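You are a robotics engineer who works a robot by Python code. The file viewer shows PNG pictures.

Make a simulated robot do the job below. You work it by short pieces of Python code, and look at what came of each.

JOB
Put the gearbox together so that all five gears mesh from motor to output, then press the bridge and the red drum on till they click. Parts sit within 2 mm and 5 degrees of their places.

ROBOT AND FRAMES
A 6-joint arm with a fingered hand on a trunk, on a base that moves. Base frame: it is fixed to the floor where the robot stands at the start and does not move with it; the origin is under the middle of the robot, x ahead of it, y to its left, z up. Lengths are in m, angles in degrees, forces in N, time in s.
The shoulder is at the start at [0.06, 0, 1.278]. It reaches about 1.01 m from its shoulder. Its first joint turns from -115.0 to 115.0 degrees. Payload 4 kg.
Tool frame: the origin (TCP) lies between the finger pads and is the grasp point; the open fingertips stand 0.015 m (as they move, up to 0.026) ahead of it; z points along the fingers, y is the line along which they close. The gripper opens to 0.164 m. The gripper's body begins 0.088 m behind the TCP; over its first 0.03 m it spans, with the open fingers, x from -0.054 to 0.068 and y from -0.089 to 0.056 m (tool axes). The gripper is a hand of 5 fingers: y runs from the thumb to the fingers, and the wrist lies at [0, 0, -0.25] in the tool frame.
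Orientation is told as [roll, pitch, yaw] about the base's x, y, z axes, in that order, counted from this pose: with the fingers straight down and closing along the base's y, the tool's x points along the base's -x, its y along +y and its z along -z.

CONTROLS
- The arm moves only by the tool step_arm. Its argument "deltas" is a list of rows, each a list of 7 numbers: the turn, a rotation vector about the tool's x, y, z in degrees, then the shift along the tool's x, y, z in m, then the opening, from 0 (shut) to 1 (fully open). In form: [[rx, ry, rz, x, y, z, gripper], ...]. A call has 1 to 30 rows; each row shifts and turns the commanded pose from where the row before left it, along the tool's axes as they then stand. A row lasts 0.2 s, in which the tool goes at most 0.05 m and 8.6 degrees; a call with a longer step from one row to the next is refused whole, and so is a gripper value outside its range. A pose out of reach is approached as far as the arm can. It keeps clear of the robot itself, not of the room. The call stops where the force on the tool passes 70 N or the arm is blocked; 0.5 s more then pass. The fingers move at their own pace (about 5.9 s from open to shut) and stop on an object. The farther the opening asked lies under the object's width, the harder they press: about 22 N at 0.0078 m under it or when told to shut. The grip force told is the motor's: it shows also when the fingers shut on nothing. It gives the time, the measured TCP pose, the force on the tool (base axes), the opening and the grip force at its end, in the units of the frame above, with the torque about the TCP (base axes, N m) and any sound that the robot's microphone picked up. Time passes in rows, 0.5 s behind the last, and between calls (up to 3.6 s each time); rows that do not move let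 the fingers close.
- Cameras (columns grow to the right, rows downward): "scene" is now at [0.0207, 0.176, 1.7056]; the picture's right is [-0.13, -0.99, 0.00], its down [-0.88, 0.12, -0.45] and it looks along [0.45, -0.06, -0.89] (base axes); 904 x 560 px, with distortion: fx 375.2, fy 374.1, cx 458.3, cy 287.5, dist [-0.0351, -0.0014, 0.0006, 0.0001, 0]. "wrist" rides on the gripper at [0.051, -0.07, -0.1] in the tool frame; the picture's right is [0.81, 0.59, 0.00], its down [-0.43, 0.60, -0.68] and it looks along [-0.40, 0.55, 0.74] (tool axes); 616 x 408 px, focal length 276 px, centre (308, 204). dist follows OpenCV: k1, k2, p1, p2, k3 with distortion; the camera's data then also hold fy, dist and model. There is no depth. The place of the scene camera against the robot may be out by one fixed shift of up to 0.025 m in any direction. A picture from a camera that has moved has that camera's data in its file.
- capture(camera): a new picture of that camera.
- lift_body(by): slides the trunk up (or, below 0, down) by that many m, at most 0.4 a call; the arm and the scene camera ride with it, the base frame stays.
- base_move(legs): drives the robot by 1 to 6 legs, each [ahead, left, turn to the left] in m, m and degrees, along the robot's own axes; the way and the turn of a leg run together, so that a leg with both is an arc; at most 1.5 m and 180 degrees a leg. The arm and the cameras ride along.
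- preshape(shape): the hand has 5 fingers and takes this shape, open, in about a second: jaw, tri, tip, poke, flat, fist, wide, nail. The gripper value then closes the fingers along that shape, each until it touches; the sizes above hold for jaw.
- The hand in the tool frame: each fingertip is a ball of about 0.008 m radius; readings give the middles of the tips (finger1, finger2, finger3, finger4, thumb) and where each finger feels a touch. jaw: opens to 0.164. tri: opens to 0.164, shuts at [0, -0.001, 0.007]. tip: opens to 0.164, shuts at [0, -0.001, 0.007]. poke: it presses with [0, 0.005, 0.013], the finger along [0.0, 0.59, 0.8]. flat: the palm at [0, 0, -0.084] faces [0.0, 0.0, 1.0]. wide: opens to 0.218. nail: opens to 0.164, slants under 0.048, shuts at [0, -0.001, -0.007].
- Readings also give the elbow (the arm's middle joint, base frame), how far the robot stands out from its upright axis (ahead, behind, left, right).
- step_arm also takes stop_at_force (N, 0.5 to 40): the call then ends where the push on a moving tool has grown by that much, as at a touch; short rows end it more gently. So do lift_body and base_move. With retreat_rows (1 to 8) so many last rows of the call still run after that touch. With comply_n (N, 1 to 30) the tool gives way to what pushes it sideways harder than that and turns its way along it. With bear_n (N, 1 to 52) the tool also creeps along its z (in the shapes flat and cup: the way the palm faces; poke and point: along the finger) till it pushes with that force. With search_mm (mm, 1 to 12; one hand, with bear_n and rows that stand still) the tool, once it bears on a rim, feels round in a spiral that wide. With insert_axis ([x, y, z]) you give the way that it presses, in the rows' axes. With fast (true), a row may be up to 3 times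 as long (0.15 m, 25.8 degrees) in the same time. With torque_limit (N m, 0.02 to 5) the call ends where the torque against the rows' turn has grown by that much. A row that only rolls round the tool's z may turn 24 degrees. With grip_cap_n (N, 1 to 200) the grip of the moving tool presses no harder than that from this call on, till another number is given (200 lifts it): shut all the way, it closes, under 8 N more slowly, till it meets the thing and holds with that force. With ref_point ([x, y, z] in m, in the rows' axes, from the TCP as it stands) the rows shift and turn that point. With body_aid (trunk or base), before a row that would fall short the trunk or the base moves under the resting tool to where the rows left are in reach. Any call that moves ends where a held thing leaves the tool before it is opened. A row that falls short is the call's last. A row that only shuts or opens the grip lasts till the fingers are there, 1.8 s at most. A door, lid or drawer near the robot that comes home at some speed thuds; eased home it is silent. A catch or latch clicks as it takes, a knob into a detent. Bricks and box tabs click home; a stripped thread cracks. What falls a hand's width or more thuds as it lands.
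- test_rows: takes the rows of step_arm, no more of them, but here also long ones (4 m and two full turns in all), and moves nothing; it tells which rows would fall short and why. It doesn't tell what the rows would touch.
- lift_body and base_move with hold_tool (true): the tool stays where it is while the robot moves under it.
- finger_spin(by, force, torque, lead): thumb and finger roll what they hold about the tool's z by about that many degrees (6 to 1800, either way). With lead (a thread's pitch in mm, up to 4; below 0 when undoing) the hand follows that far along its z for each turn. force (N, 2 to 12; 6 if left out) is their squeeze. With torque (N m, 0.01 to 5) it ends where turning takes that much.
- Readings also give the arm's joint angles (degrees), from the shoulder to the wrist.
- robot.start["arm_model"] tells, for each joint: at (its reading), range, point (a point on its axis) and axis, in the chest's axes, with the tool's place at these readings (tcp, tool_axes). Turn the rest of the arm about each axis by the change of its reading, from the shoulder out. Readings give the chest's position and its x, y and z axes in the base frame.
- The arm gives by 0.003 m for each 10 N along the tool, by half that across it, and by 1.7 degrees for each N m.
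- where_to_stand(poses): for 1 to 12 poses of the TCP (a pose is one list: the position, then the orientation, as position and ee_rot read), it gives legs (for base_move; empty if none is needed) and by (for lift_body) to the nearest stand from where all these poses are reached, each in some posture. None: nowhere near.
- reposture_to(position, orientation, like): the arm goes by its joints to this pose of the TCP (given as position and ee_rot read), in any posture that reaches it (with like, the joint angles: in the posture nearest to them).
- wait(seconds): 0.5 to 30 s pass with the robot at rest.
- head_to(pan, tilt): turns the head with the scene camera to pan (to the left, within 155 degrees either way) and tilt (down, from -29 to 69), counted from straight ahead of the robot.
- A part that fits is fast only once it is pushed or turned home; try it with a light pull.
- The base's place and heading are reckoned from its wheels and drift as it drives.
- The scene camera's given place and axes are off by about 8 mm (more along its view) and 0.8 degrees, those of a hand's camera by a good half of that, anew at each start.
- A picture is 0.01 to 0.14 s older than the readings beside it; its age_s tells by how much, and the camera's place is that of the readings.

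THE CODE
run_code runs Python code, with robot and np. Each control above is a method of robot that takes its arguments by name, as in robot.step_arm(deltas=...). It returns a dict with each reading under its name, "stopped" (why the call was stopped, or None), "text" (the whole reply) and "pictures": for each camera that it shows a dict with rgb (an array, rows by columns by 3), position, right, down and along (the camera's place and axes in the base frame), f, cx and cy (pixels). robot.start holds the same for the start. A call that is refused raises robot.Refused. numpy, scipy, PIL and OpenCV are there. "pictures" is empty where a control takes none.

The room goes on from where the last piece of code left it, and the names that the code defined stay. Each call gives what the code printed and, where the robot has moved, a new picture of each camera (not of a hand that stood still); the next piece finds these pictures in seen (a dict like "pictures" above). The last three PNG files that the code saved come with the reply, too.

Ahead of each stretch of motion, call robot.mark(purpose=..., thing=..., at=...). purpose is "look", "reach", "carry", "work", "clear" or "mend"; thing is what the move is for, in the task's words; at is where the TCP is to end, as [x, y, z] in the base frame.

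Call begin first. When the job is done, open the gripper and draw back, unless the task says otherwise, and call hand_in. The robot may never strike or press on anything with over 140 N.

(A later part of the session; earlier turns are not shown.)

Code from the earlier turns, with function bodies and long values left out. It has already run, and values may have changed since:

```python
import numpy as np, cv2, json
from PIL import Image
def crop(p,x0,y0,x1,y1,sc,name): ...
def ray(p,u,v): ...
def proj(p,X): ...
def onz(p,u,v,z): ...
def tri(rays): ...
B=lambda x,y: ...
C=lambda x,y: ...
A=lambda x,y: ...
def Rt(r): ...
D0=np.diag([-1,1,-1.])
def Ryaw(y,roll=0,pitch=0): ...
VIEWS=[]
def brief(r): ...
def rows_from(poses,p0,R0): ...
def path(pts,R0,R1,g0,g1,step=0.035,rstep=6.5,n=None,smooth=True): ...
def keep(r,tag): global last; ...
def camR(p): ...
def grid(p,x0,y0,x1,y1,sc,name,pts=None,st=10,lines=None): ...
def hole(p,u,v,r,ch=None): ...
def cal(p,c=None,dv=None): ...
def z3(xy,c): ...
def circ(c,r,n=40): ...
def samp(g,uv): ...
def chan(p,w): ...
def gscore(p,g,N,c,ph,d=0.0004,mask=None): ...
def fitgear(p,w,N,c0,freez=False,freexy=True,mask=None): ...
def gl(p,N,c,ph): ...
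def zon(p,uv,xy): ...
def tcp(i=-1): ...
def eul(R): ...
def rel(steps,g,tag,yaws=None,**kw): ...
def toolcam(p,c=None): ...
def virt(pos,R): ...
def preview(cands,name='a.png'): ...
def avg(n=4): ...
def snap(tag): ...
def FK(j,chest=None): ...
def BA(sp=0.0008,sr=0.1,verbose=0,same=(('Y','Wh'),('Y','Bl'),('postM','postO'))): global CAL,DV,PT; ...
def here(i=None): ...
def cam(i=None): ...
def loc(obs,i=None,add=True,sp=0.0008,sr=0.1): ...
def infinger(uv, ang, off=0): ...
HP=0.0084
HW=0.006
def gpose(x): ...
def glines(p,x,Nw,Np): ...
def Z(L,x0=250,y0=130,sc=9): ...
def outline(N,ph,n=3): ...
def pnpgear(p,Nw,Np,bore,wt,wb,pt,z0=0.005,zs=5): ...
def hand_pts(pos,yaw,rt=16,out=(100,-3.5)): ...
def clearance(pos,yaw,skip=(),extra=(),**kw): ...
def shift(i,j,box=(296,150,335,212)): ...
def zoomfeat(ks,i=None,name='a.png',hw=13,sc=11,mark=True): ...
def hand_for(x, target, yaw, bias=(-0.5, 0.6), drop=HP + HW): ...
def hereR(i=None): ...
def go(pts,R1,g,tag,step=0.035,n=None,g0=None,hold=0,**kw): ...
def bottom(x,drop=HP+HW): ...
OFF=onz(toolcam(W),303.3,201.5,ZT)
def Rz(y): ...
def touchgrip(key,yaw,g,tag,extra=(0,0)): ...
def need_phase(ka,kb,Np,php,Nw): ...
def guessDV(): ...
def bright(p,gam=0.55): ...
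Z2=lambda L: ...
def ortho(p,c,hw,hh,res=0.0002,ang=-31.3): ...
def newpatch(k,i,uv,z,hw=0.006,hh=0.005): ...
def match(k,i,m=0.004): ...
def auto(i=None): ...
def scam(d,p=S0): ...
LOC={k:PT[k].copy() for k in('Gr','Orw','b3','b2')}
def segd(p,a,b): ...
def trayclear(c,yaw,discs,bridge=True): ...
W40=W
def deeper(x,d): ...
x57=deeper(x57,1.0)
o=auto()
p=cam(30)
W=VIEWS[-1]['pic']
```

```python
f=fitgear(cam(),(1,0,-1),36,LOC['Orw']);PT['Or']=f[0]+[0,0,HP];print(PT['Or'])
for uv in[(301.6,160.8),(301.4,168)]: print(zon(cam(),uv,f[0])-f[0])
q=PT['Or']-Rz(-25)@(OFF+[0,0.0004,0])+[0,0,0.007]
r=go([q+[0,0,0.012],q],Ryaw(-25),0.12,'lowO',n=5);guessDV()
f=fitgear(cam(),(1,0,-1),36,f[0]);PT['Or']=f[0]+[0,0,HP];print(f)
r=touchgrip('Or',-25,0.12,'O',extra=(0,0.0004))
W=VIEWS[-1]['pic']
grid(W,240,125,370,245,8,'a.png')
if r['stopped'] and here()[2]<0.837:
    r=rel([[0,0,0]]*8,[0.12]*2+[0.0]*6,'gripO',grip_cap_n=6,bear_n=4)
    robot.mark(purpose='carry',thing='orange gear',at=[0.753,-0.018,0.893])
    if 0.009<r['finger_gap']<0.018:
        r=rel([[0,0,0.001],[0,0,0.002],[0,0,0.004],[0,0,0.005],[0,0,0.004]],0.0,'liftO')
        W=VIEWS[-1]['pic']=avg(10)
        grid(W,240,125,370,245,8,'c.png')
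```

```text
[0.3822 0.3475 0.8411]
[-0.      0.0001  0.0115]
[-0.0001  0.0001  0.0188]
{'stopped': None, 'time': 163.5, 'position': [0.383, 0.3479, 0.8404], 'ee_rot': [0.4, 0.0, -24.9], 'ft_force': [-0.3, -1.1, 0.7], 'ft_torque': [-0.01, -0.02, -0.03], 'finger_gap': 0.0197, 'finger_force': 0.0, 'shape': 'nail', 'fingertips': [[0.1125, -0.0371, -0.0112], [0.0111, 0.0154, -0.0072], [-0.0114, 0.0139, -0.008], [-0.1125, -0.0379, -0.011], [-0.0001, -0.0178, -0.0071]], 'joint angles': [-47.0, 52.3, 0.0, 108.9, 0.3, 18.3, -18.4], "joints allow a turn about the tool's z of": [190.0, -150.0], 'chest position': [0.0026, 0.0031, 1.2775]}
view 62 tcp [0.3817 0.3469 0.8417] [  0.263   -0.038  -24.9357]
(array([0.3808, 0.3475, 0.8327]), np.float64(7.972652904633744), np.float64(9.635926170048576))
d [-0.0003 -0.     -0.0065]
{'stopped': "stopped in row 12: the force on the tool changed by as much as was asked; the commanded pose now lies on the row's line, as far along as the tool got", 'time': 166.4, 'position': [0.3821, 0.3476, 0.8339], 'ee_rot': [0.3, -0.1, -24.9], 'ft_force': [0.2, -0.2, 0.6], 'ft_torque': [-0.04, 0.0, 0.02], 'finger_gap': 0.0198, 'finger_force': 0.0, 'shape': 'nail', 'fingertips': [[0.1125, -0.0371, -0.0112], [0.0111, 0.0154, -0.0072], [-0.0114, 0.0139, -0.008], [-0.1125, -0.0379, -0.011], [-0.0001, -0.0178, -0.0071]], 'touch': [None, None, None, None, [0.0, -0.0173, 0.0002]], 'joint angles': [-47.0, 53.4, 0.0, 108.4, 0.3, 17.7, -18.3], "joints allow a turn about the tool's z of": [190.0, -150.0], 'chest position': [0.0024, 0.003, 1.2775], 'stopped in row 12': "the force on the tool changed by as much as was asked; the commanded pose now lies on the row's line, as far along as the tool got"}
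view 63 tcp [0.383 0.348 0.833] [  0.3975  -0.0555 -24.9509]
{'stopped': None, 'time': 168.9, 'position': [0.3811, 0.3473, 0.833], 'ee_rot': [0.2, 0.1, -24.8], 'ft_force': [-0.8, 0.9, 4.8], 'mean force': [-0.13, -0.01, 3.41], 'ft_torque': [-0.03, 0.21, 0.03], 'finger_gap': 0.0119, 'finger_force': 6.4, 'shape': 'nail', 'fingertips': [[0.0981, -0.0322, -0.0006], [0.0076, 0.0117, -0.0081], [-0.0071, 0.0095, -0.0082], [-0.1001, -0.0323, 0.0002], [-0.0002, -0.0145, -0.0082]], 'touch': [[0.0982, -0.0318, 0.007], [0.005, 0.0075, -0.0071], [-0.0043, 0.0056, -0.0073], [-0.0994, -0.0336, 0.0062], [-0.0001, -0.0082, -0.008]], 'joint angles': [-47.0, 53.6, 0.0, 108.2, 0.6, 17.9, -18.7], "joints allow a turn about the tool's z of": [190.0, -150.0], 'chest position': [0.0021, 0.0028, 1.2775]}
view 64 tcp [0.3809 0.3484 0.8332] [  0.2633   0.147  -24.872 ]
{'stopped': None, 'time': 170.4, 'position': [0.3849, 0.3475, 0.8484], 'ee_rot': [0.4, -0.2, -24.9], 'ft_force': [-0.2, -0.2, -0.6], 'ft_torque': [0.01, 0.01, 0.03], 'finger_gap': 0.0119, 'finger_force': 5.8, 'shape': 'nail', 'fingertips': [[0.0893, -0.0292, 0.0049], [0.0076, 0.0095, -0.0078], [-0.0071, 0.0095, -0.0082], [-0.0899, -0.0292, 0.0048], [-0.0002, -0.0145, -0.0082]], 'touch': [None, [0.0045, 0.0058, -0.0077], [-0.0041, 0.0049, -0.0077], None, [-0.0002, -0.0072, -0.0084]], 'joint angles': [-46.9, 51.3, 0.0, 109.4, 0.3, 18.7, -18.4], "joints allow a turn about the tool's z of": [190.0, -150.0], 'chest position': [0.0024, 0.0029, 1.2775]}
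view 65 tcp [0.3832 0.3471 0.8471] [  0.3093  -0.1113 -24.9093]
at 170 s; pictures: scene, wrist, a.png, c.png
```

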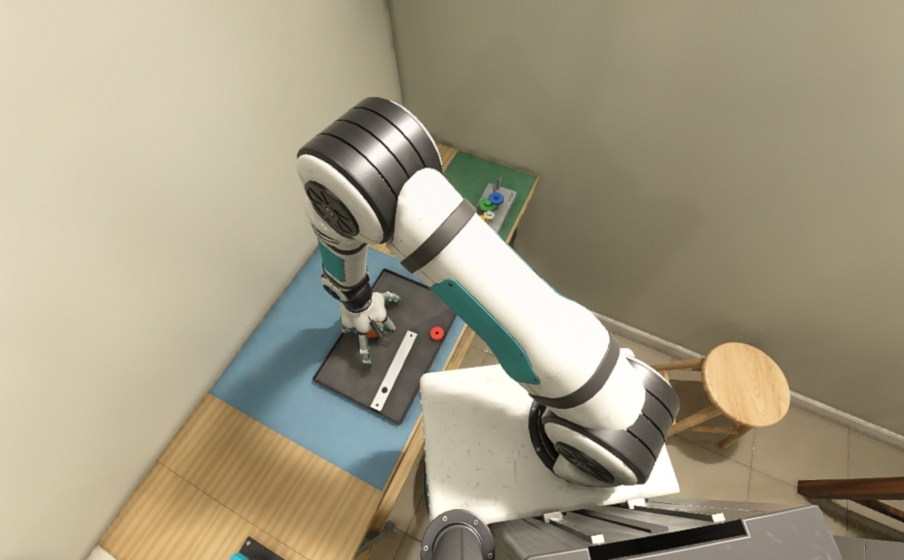

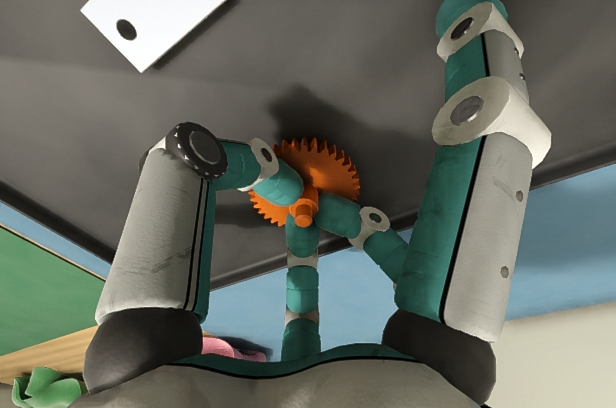

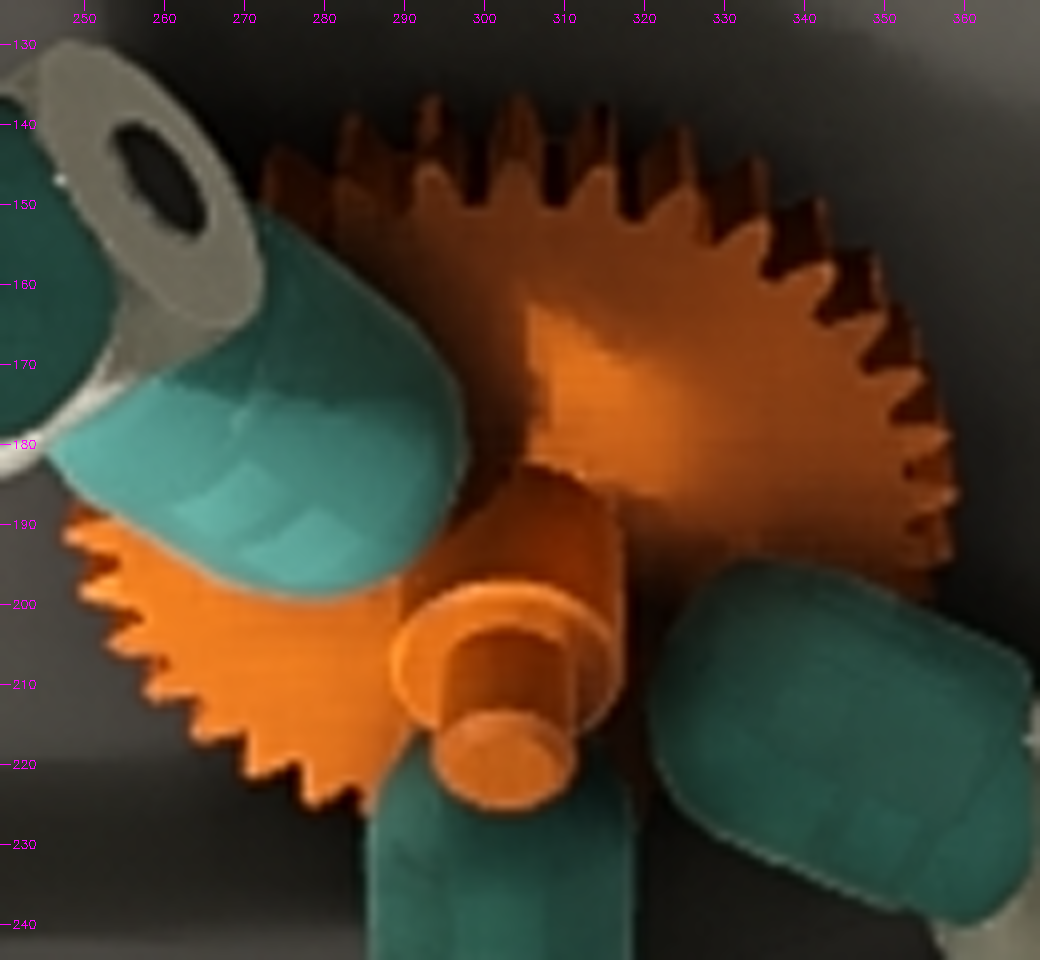

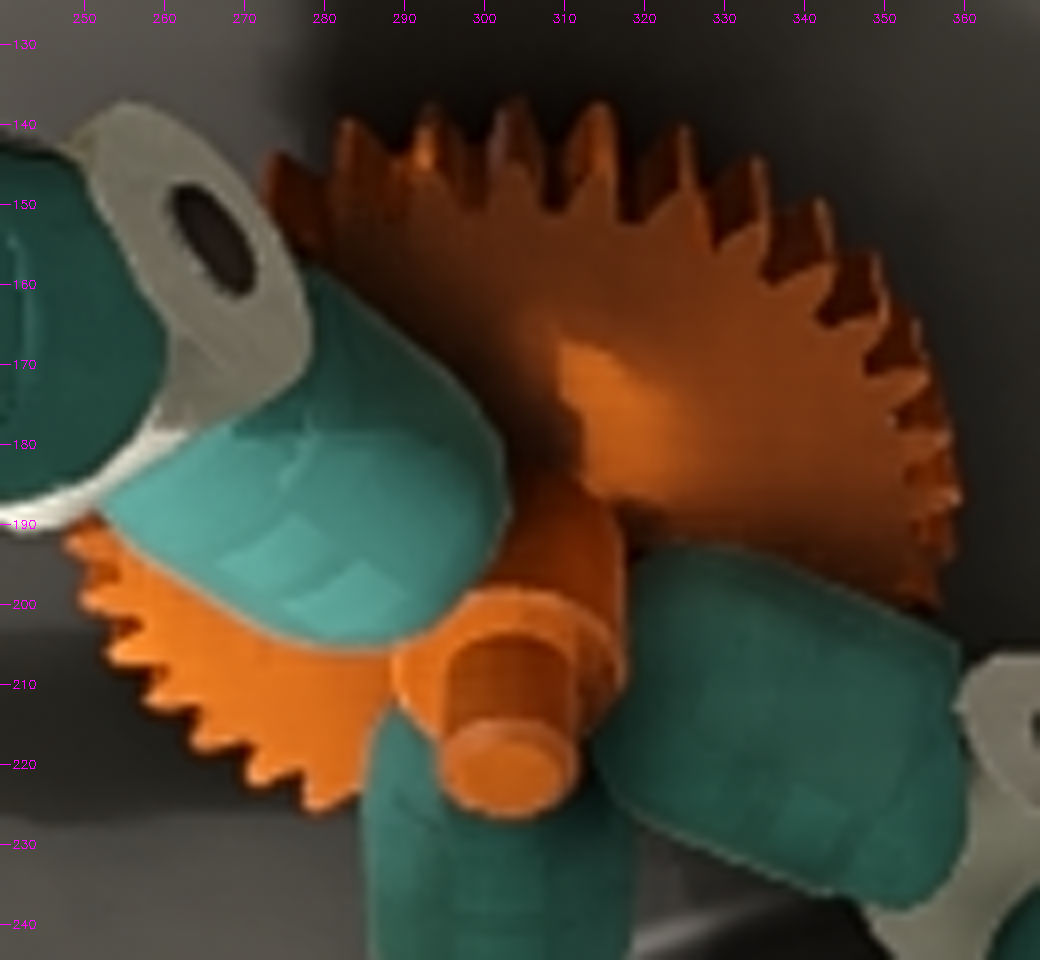

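```python
Z3=lambda L:Z(L,240,125,8)
HP0=HP;HP=0.0190;DO=HP+HW
tc=toolcam(VIEWS[63]['pic'])
x63=pnpgear(tc,36,8,Z3([(504,769)])[0],Z3([(340,178),(427,164),(516,160),(606,166),(692,187),(768,220),(834,262),(884,314),(925,373),(948,436),(62,535),(77,592),(105,645),(143,696),(192,741),(247,777),(306,806)]),Z3([(275,143),(352,112),(432,96),(520,93),(606,102),(685,123),(758,157),(822,200)]),[],z0=0.018)
tc=toolcam(VIEWS[65]['pic'])
x65=pnpgear(tc,36,8,Z3([(508,776)])[0],Z3([(426,168),(515,164),(605,169),(691,189),(768,221),(835,263),(886,315),(926,374),(950,437),(63,545),(80,602),(107,656),(145,705),(193,749),(249,785),(308,812)]),Z3([(272,151),(347,117),(431,100),(517,96),(603,101),(684,123),(758,156),(822,199)]),[],z0=0.018,zs=2)
x65=deeper(x65,1.3)
ph=need_phase('s4','s5',9,7.9,36);yw=(ph-x65[5]+17)%10-17;print(ph,yw)
bO=tuple(x63[3:5]+Rz(25)[:2,:2]@eul(tcp(63)[1])[:2]*0+eul(tcp(63)[1])[:2]);print(bO)
q,Q=hand_for(x65,PT['s5']+[0,0,0.035],yw,bias=bO,drop=DO);print(q,eul(Q))
print(robot.test_rows(deltas=rows_from([(q,Q,0),(q-[0,0,0.05],Q,0)],here(),hereR()))['text'][:200])
r=go([[0.388,0.342,0.875],[0.52,0.215,0.885],[0.60,0.135,0.93],[0.70,0.035,0.943],q],Q,0.0,'overS5',step=0.035)
W=VIEWS[-1]['pic']=avg(10);guessDV();o=auto();print(o)
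if o: loc(o,sp=0.002)
grid(W,240,125,370,245,8,'b.png',lines=glines(toolcam(W),x65,36,8)[:1])
zoomfeat(['motor','s1','s2','s3','s4','s5','postO'])
```

```text
pose [-0.84 -0.4  18.82 -1.01  0.51  2.97  0.  ] rms 0.38
pose [-1.14 -0.38 19.51 -1.28  0.23  3.41  0.  ] rms 0.41
1.2110623880031426 -12.203291316501371
(np.float64(-0.6173971401060679), np.float64(0.4581368219417236))
[ 0.7539 -0.0179  0.9412] [  0.6637   0.2256 -12.202 ]
every row is in reach
fingertips at the last pose, as now bent (base frame): [[0.658, -0.028, 0.884], [0.746, -0.008, 0.897], [0.76, -0.012, 0.897], [0.833, -0.066, 0.883], [0.748, -0.033, 0.897]]
{'stopped': None, 'time': 175.2, 'position': [0.7515, -0.0198, 0.9398], 'ee_rot': [0.7, 0.4, -12.6], 'ft_force': [0.1, 0.4, 0.1], 'ft_torque': [-0.01, -0.03, 0.0], 'finger_gap': 0.0119, 'finger_force': 5.7, 'shape': 'nail', 'fingertips': [[0.0893, -0.0292, 0.0049], [0.0076, 0.0095, -0.0078], [-0.0071, 0.0095, -0.0082], [-0.0899, -0.0292, 0.0048], [-0.0002, -0.0145, -0.0082]], 'touch': [None, [0.0051, 0.006, -0.0083], [-0.0038, 0.0057, -0.0081], None, [-0.0002, -0.008, -0.0087]], 'joint angles': [2.0, 65.0, 0.0, 60.0, 1.0, 55.1, -80.0], "joints allow a turn about the tool's z of": [250.0, -90.0], 'chest position': [0.003, 0.0003, 1.2778]}
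view 66 tcp [ 0.7509 -0.0186  0.9392] [  0.7295   0.5125 -12.4854]
{'tO1': (np.float64(266.73395042817424), np.float64(58.615303690017896)), 'tO2': (np.float64(243.9786675757844), np.float64(67.36314759202057))}
loc [ 0.7507 -0.0195  0.9389] {'tO1': [-0.02, 0.0], 'tO2': [0.02, -0.01]}
motor pred 490.06 45.38 origin 477 32
s1 pred 456.5 80.29 origin 443 67
s2 pred 426.59 75.89 origin 413 62
s3 pred 387.09 117.58 origin 374 104
s4 pred 342.5 112.93 origin 329 99
s5 pred 302.67 156.89 origin 289 143
postO pred 247.79 172.5 origin 234 159
at 175 s; pictures: scene, wrist, b.png, a.png
```

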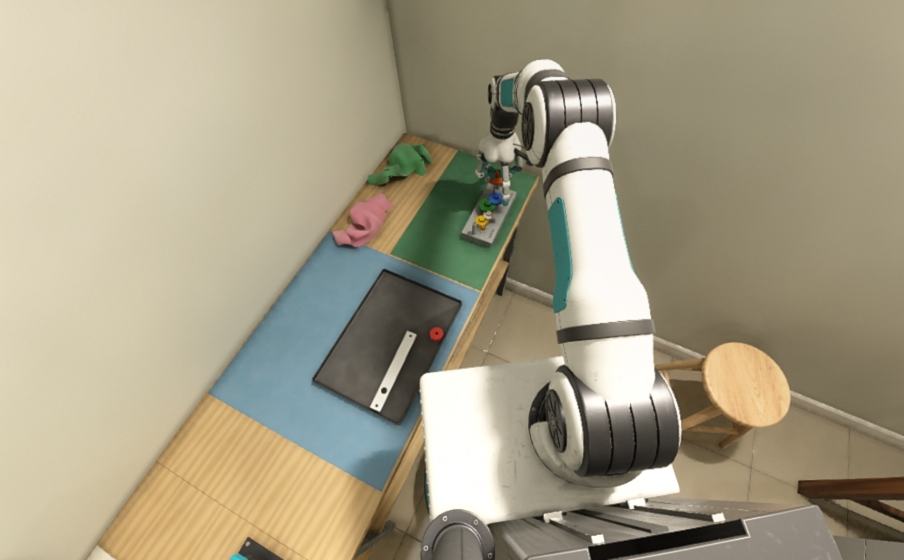

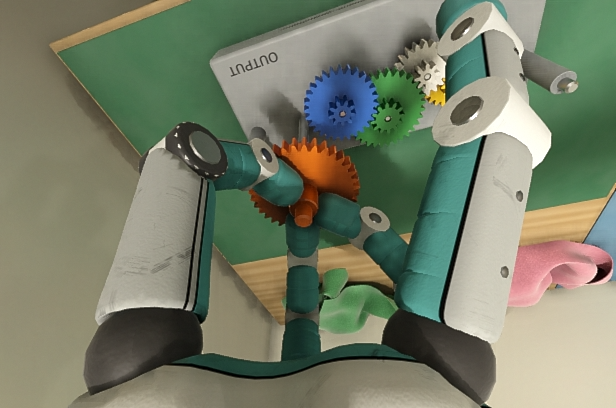

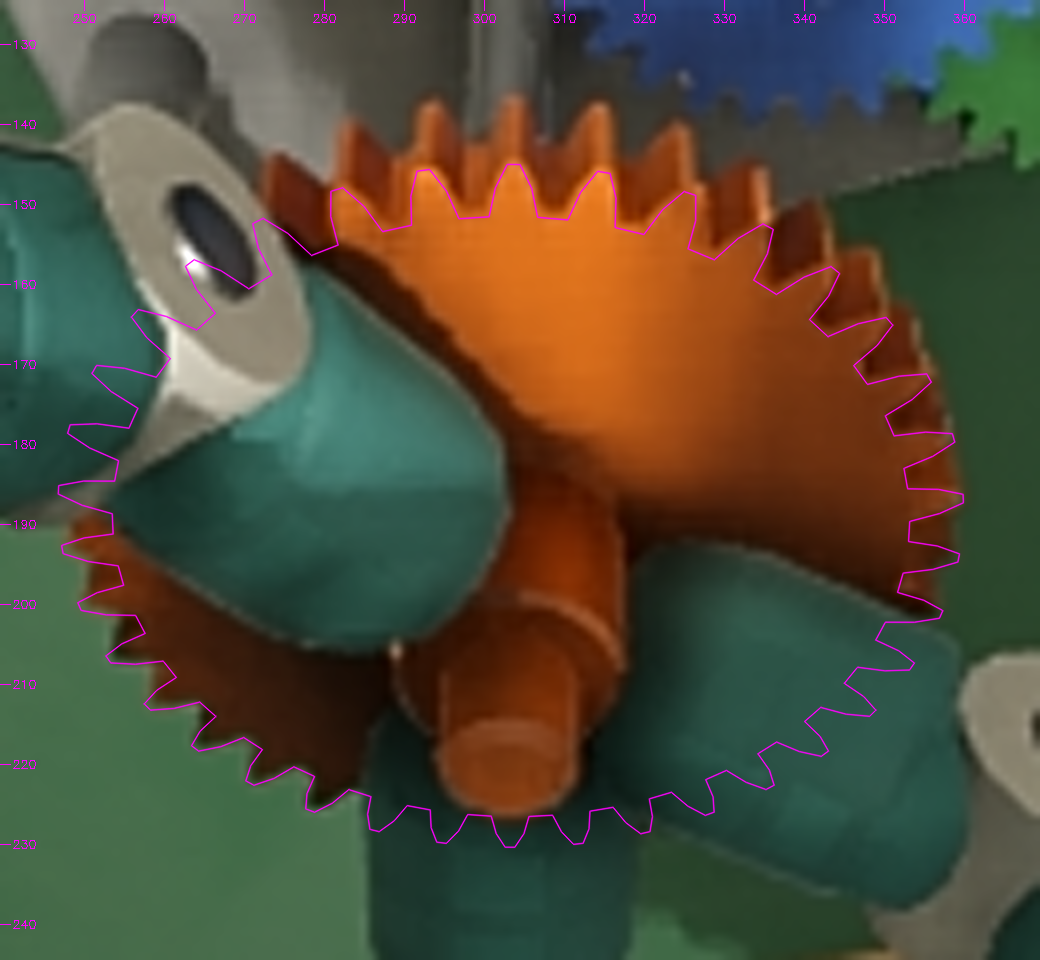

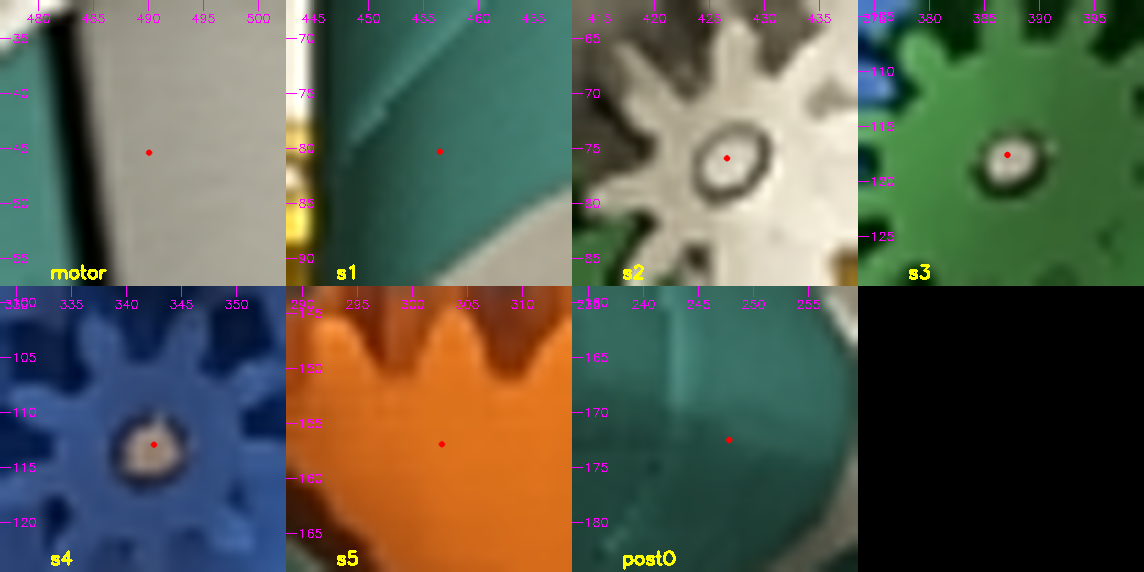

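```python
q,Q=hand_for(x65,PT['s5']+[0,0,0.004],yw,bias=bO,drop=DO)
print(q,eul(Q),here(),len(VIEWS))
```

```text
[ 0.7539 -0.0179  0.9102] [  0.6637   0.2256 -12.202 ] [ 0.7507 -0.0195  0.9389] 67
at 175 s; pictures: none, as the robot has not moved
```

```python
o=auto(); loc({**o,'s2':(427.0,76.2),'s3':(387.3,118.0),'s4':(342.3,113.4)},sp=0.002)
q,Q=hand_for(x65,PT['s5']+[0,0,0.004],yw,bias=bO,drop=DO)
robot.mark(purpose="carry",thing="orange output gear",at=[float(q[0]),float(q[1]),0.893])
r=go([q+[0,0,.016],q],Q,0.0,'o_above',n=7)
W=VIEWS[-1]['pic']=avg(10);guessDV();o=auto();print(o)
if o: loc(o,sp=0.002,add=False)
zoomfeat(['s1','s2','s3','s4','motor','postM','postO','s5'] if 'motor' in PT else ['s1','s2','s3','s4','postM','postO','s5'])
Image.fromarray(cv2.resize(W['rgb'],None,fx=2,fy=2,interpolation=cv2.INTER_CUBIC)).save('b.png')
print(list(PT))
```

```text
loc [ 0.7508 -0.0195  0.9385] {'tO1': [0.01, 0.04], 'tO2': [-0.03, 0.02], 's2': [-0.08, -0.12], 's3': [-0.02, -0.2], 's4': [0.33, -0.3]}
{'stopped': None, 'time': 176.9, 'position': [0.7549, -0.0168, 0.9098], 'ee_rot': [0.7, 0.0, -12.0], 'ft_force': [-0.4, -0.2, -1.0], 'ft_torque': [-0.02, -0.01, -0.03], 'finger_gap': 0.0119, 'finger_force': 6.4, 'shape': 'nail', 'fingertips': [[0.0893, -0.0292, 0.0049], [0.0076, 0.0095, -0.0078], [-0.0071, 0.0095, -0.0082], [-0.0899, -0.0292, 0.0048], [-0.0002, -0.0145, -0.0082]], 'touch': [None, [0.0046, 0.0063, -0.008], [-0.0043, 0.0046, -0.0085], None, [-0.0003, -0.008, -0.0085]], 'joint angles': [1.7, 68.8, 0.0, 57.4, 0.8, 53.6, -80.2], "joints allow a turn about the tool's z of": [250.0, -90.0], 'chest position': [0.0032, 0.0003, 1.2778]}
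view 67 tcp [ 0.7552 -0.0173  0.9097] [  0.6595   0.1377 -11.9912]
{'tO1': (np.float64(263.72902580082757), np.float64(63.683748056317)), 'tO2': (np.float64(237.46405230634502), np.float64(73.33205014701139))}
loc [ 0.755  -0.0172  0.9103] {'tO1': [0.02, -0.0], 'tO2': [-0.02, 0.01]}
s1 pred 484.34 91.92 origin 471 78
s2 pred 451.17 87.09 origin 438 74
s3 pred 403.09 134.47 origin 390 121
s4 pred 351.91 129.74 origin 338 116
motor pred 525.49 51.94 origin 512 38
postM pred 628.99 104.87 origin 590 91
postO pred 240.46 195.49 origin 227 182
s5 pred 304.28 179.1 origin 291 166
['Y', 'Wh', 'Bl', 'Rd', 'b1', 'postM', 's1', 'motor', 'postO', 's5', 's4', 'cMB', 'cOF', 'Y2', 's2', 's3', 'Y3', 'tM1', 'tM2', 'tO1', 'tO2', 'Gr', 'Or']
at 177 s; pictures: scene, wrist, a.png, b.png
```

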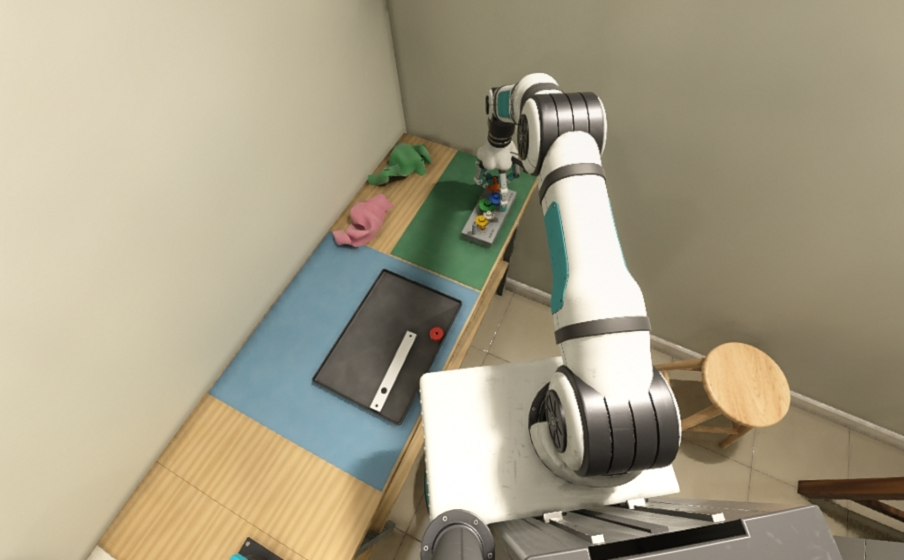

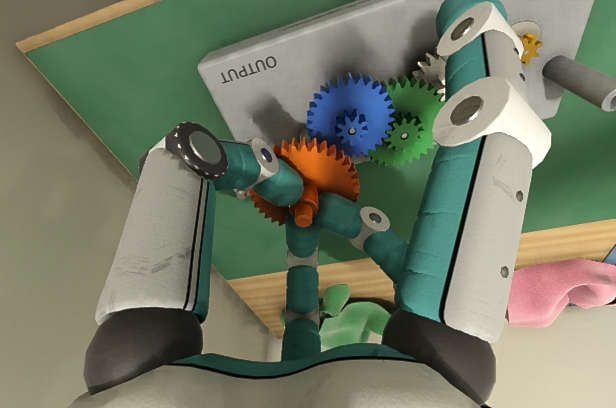

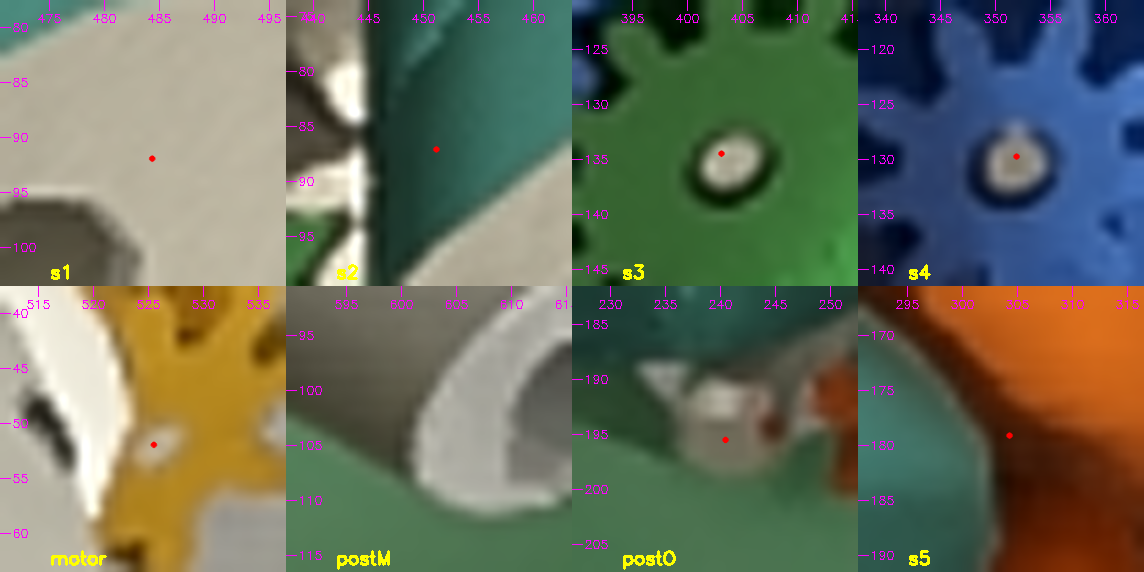

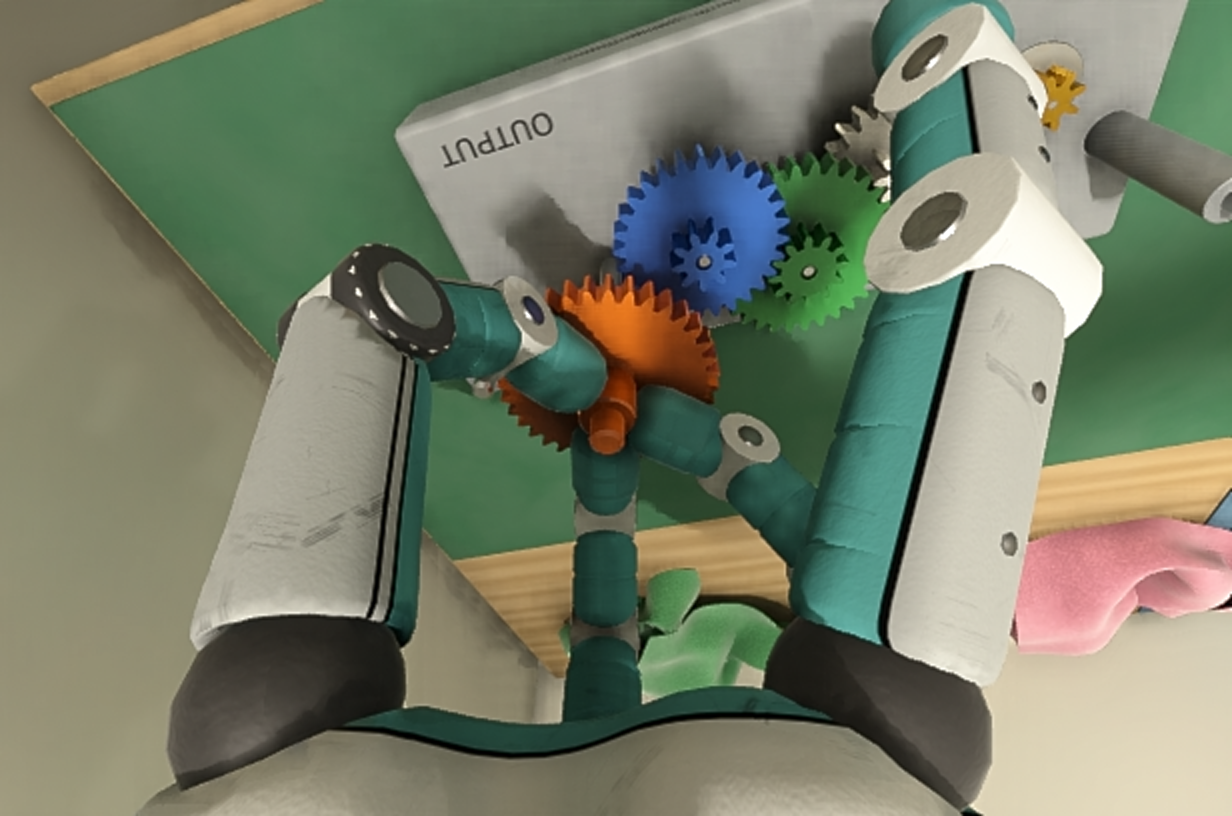

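```python
loc({**o,'s3':(403.9,135.2),'s4':(351.9,130.3),'motor':(525.6,51.9)},sp=0.002)
d=PT['s5']-bottom(x65,drop=DO);print(d*1e3)
tc=toolcam(W)
a=grid(VIEWS[65]['pic'],240,120,380,250,5,None);b=grid(W,240,120,380,250,5,None)
Image.fromarray(np.hstack([a,b])).save('a.png')
```

```text
loc [ 0.7551 -0.0173  0.9101] {'tO1': [0.04, 0.02], 'tO2': [-0.04, 0.04], 's3': [-0.63, -0.59], 's4': [0.17, -0.41], 'motor': [0.18, 0.13]}
[-1.1892 -0.5644 -3.8826]
at 177 s; pictures: a.png
```

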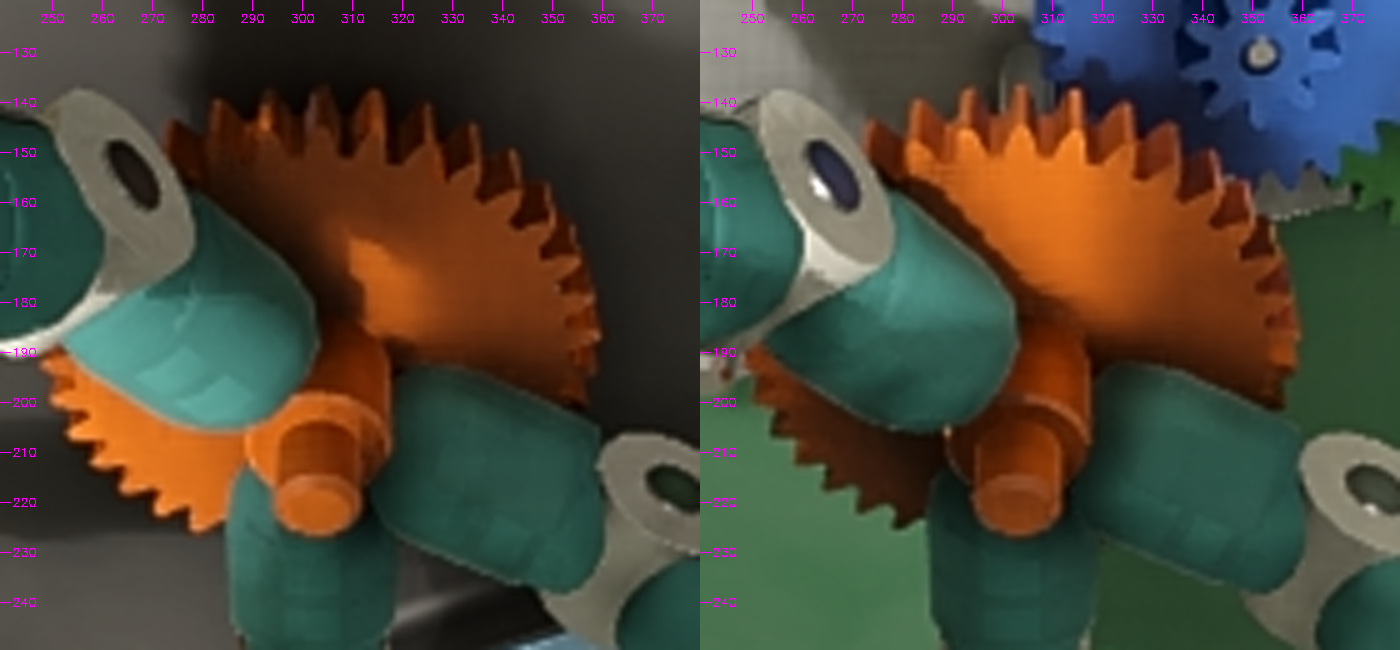

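```python
r=rel([[.65*d[0],.65*d[1],-0.001],[.3*d[0],.3*d[1],-0.001]]+[[0,0,-0.0007]]*8,0.0,'o_feed',stop_at_force=2.5)
W=VIEWS[-1]['pic']=avg(10);guessDV();o=auto();print(o)
if o: loc(o,sp=0.002,add=False)
print((PT['s5']-bottom(x65,drop=DO))*1e3)
zoomfeat(['s3','s4','motor','postO'])
```

```text
{'stopped': None, 'time': 179.3, 'position': [0.7534, -0.0172, 0.9038], 'ee_rot': [0.7, 0.0, -12.0], 'ft_force': [-0.3, -0.7, -0.1], 'ft_torque': [0.0, -0.03, 0.01], 'finger_gap': 0.012, 'finger_force': 6.3, 'shape': 'nail', 'fingertips': [[0.0893, -0.0292, 0.0049], [0.0076, 0.0095, -0.0078], [-0.0065, 0.0102, -0.0083], [-0.0899, -0.0292, 0.0048], [-0.0002, -0.0145, -0.0082]], 'touch': [None, [0.0049, 0.0054, -0.0077], [-0.0027, 0.0052, -0.0092], None, [-0.0002, -0.0089, -0.0077]], 'joint angles': [1.8, 69.3, 0.0, 57.5, 0.8, 53.0, -80.3], "joints allow a turn about the tool's z of": [250.0, -90.0], 'chest position': [0.0031, 0.0002, 1.2778]}
view 68 tcp [ 0.7537 -0.0175  0.9031] [  0.5259   0.08   -12.0802]
{'tO1': (np.float64(261.9453922655252), np.float64(70.65356139883434)), 'tO2': (np.float64(234.92250639186472), np.float64(80.36732524833208))}
loc [ 0.7538 -0.018   0.9031] {'tO1': [-0.02, -0.03], 'tO2': [0.02, 0.03]}
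[0.0574 0.2077 3.0704]
s3 pred 405.34 143.78 origin 392 130
s4 pred 352.62 139.65 origin 339 126
motor pred 531.82 59.06 origin 518 46
postO pred 237.92 206.11 origin 224 193
at 179 s; pictures: scene, wrist, a.png
```

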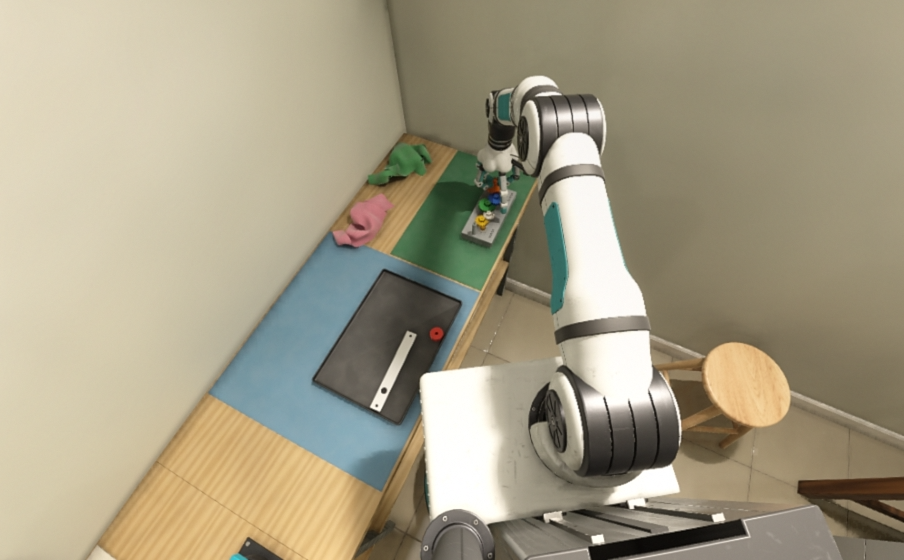

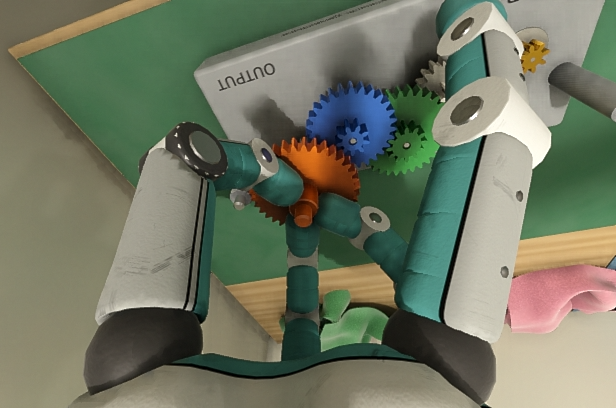

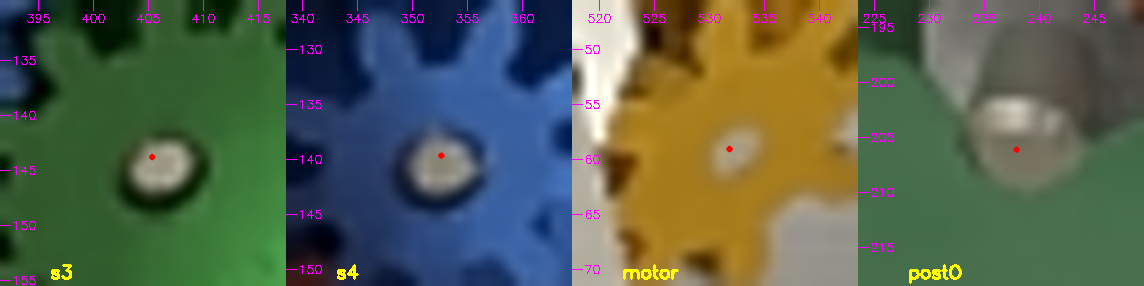

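```python
loc({**o,'s3':(406.1,144.6),'s4':(352.6,140.5),'motor':(532.2,59.3),'postO':(238.7,206.0)},sp=0.002)
r=rel([[0,0,-0.0008]]*17,0.0,'o_seat',stop_at_force=3)
W=VIEWS[-1]['pic']=avg(10);guessDV();o=auto();print(o)
if o: loc(o,sp=0.002,add=False)
print((PT['s5']-bottom(x65,drop=DO))*1e3)
grid(W,220,70,460,250,5,'a.png')
```

```text
loc [ 0.7539 -0.0182  0.9028] {'tO1': [0.04, 0.01], 'tO2': [0.03, 0.07], 's3': [-0.52, -0.54], 's4': [0.23, -0.57], 'motor': [0.08, -0.0], 'postO': [-0.79, 0.37]}
{'stopped': "stopped in row 15: the force on the tool changed by as much as was asked; the commanded pose now lies on the row's line, as far along as the tool got", 'time': 182.8, 'position': [0.753, -0.0186, 0.8924], 'ee_rot': [0.7, 0.0, -12.0], 'ft_force': [0.2, -0.6, 0.5], 'ft_torque': [0.01, 0.01, -0.02], 'finger_gap': 0.012, 'finger_force': 6.6, 'shape': 'nail', 'fingertips': [[0.0893, -0.0292, 0.0049], [0.0074, 0.0099, -0.0079], [-0.0071, 0.0093, -0.0068], [-0.0899, -0.0292, 0.0048], [-0.0002, -0.0145, -0.0082]], 'touch': [None, [0.0054, 0.0069, -0.0066], [-0.0035, 0.0051, -0.009], None, [0.0004, -0.0084, -0.0083]], 'joint angles': [1.8, 70.5, 0.0, 56.8, 0.9, 52.5, -80.3], "joints allow a turn about the tool's z of": [250.0, -90.0], 'chest position': [0.003, 0.0003, 1.2778], 'stopped in row 15': "the force on the tool changed by as much as was asked; the commanded pose now lies on the row's line, as far along as the tool got"}
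view 69 tcp [ 0.7539 -0.0173  0.8944] [  0.5874  -0.0018 -11.9597]
{'tO1': (np.float64(259.4677792435123), np.float64(77.49507313977142)), 'tO2': (np.float64(231.2311170177775), np.float64(87.55464941208118))}
loc [ 0.7535 -0.018   0.8934] {'tO1': [-0.0, 0.0], 'tO2': [0.0, -0.0]}
[ 0.3588  0.2026 12.7952]
at 183 s; pictures: scene, wrist, a.png
```

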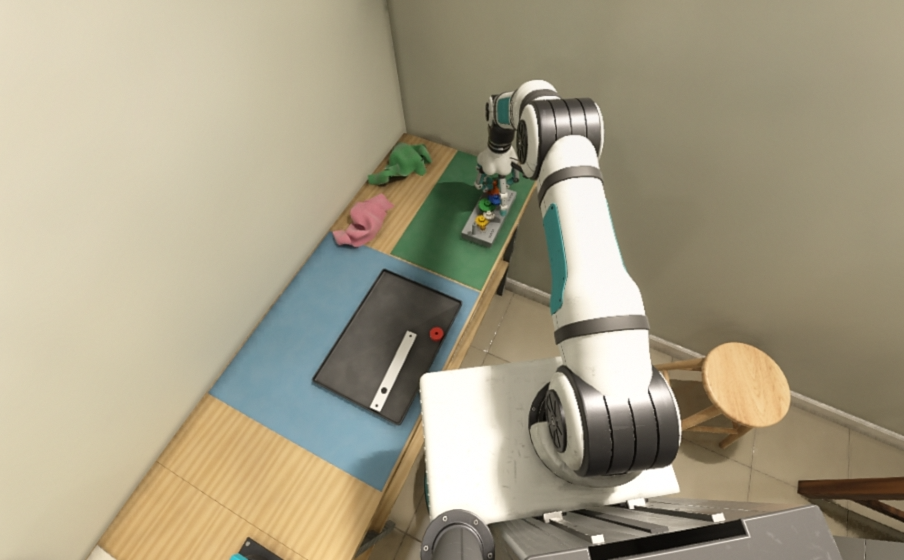

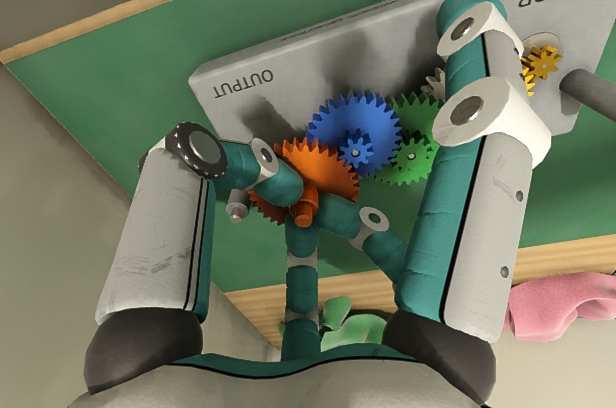

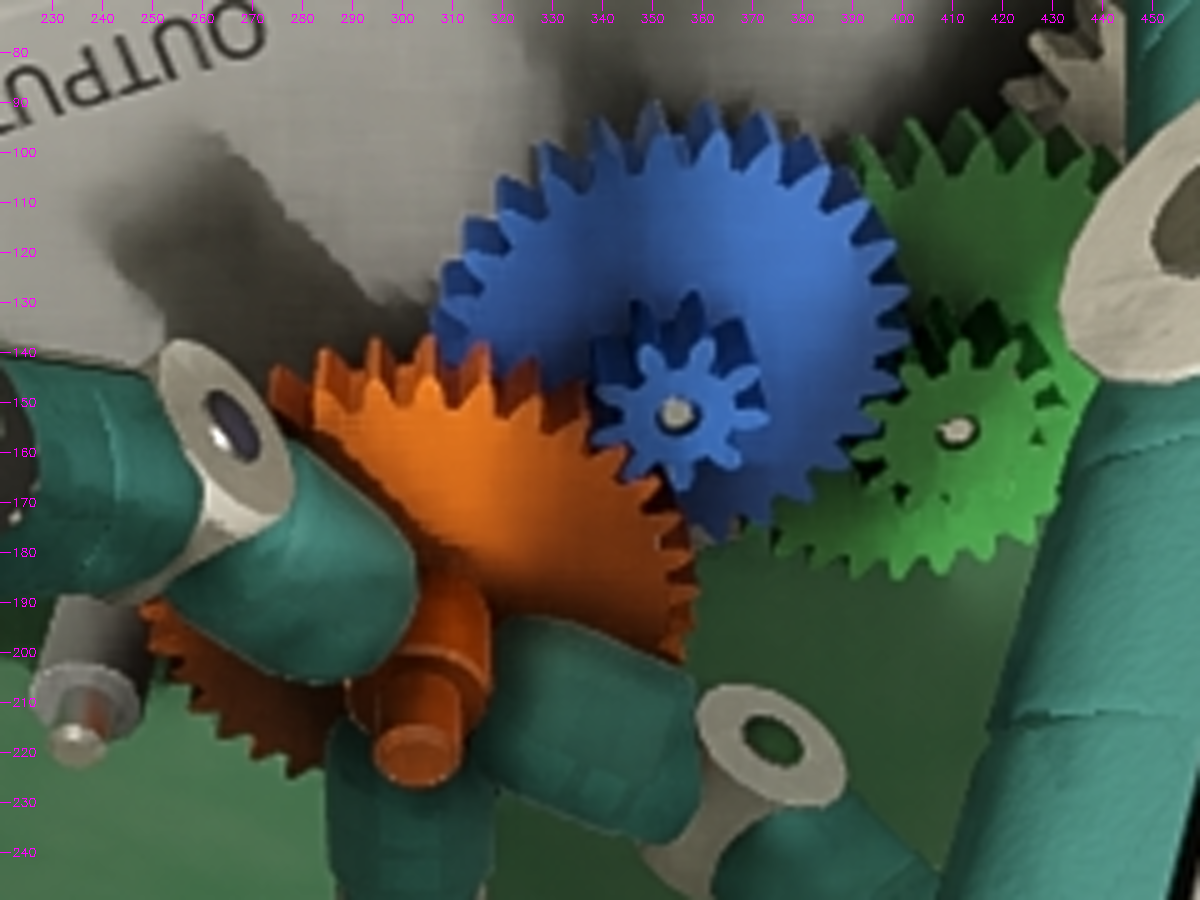

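```python
h=here();robot.mark(purpose="clear",thing="orange output gear",at=[float(h[0]),float(h[1]),float(h[2]+0.052)])
r=rel([[0,0,0]]*2+[[0,0,.001],[0,0,.003],[0,0,.008],[0,0,.014],[0,0,.016],[0,0,.010]],[0.13]*5+[0.15,0.17,0.19],'o_rel')
W=VIEWS[-1]['pic']=avg(10);guessDV();o=auto();print(o)
if o: loc(o,sp=0.002,add=False)
grid(W,200,10,500,200,4,'a.png')
zoomfeat(['s1','s2','s3','s4','motor','postM','postO','s5'],name='b.png')
```

```text
{'stopped': None, 'time': 185.7, 'position': [0.754, -0.0182, 0.9455], 'ee_rot': [0.7, 0.0, -12.0], 'ft_force': [0.3, 0.3, 0.5], 'ft_torque': [-0.03, 0.02, -0.01], 'finger_gap': 0.0311, 'finger_force': 0.1, 'shape': 'nail', 'fingertips': [[0.1109, -0.0365, -0.0098], [0.014, 0.0192, -0.0073], [-0.014, 0.0185, -0.0081], [-0.1131, -0.0359, -0.0102], [-0.0006, -0.024, -0.0082]], 'joint angles': [1.8, 64.6, 0.0, 59.8, 0.8, 55.3, -80.2], "joints allow a turn about the tool's z of": [250.0, -90.0], 'chest position': [0.003, 0.0003, 1.2778]}
view 70 tcp [ 0.7543 -0.0177  0.9456] [  0.5803  -0.029  -12.0106]
{'tO1': (np.float64(270.1535525156599), np.float64(49.07491224202889)), 'tO2': (np.float64(247.52738515844774), np.float64(57.602192539022184))}
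loc [ 0.754  -0.0181  0.9453] {'tO1': [-0.01, 0.0], 'tO2': [0.01, -0.0]}
s1 pred 457.37 72.59 origin 444 59
s2 pred 427.91 67.38 origin 414 54
s3 pred 388.38 108.59 origin 375 95
s4 pred 344.51 102.87 origin 331 89
motor pred 490.94 38.14 origin 477 25
postM pred 570.27 79.37 origin 557 66
postO pred 250.16 161.53 origin 237 148
s5 pred 304.59 146.43 origin 291 133
at 186 s; pictures: scene, wrist, a.png, b.png
```

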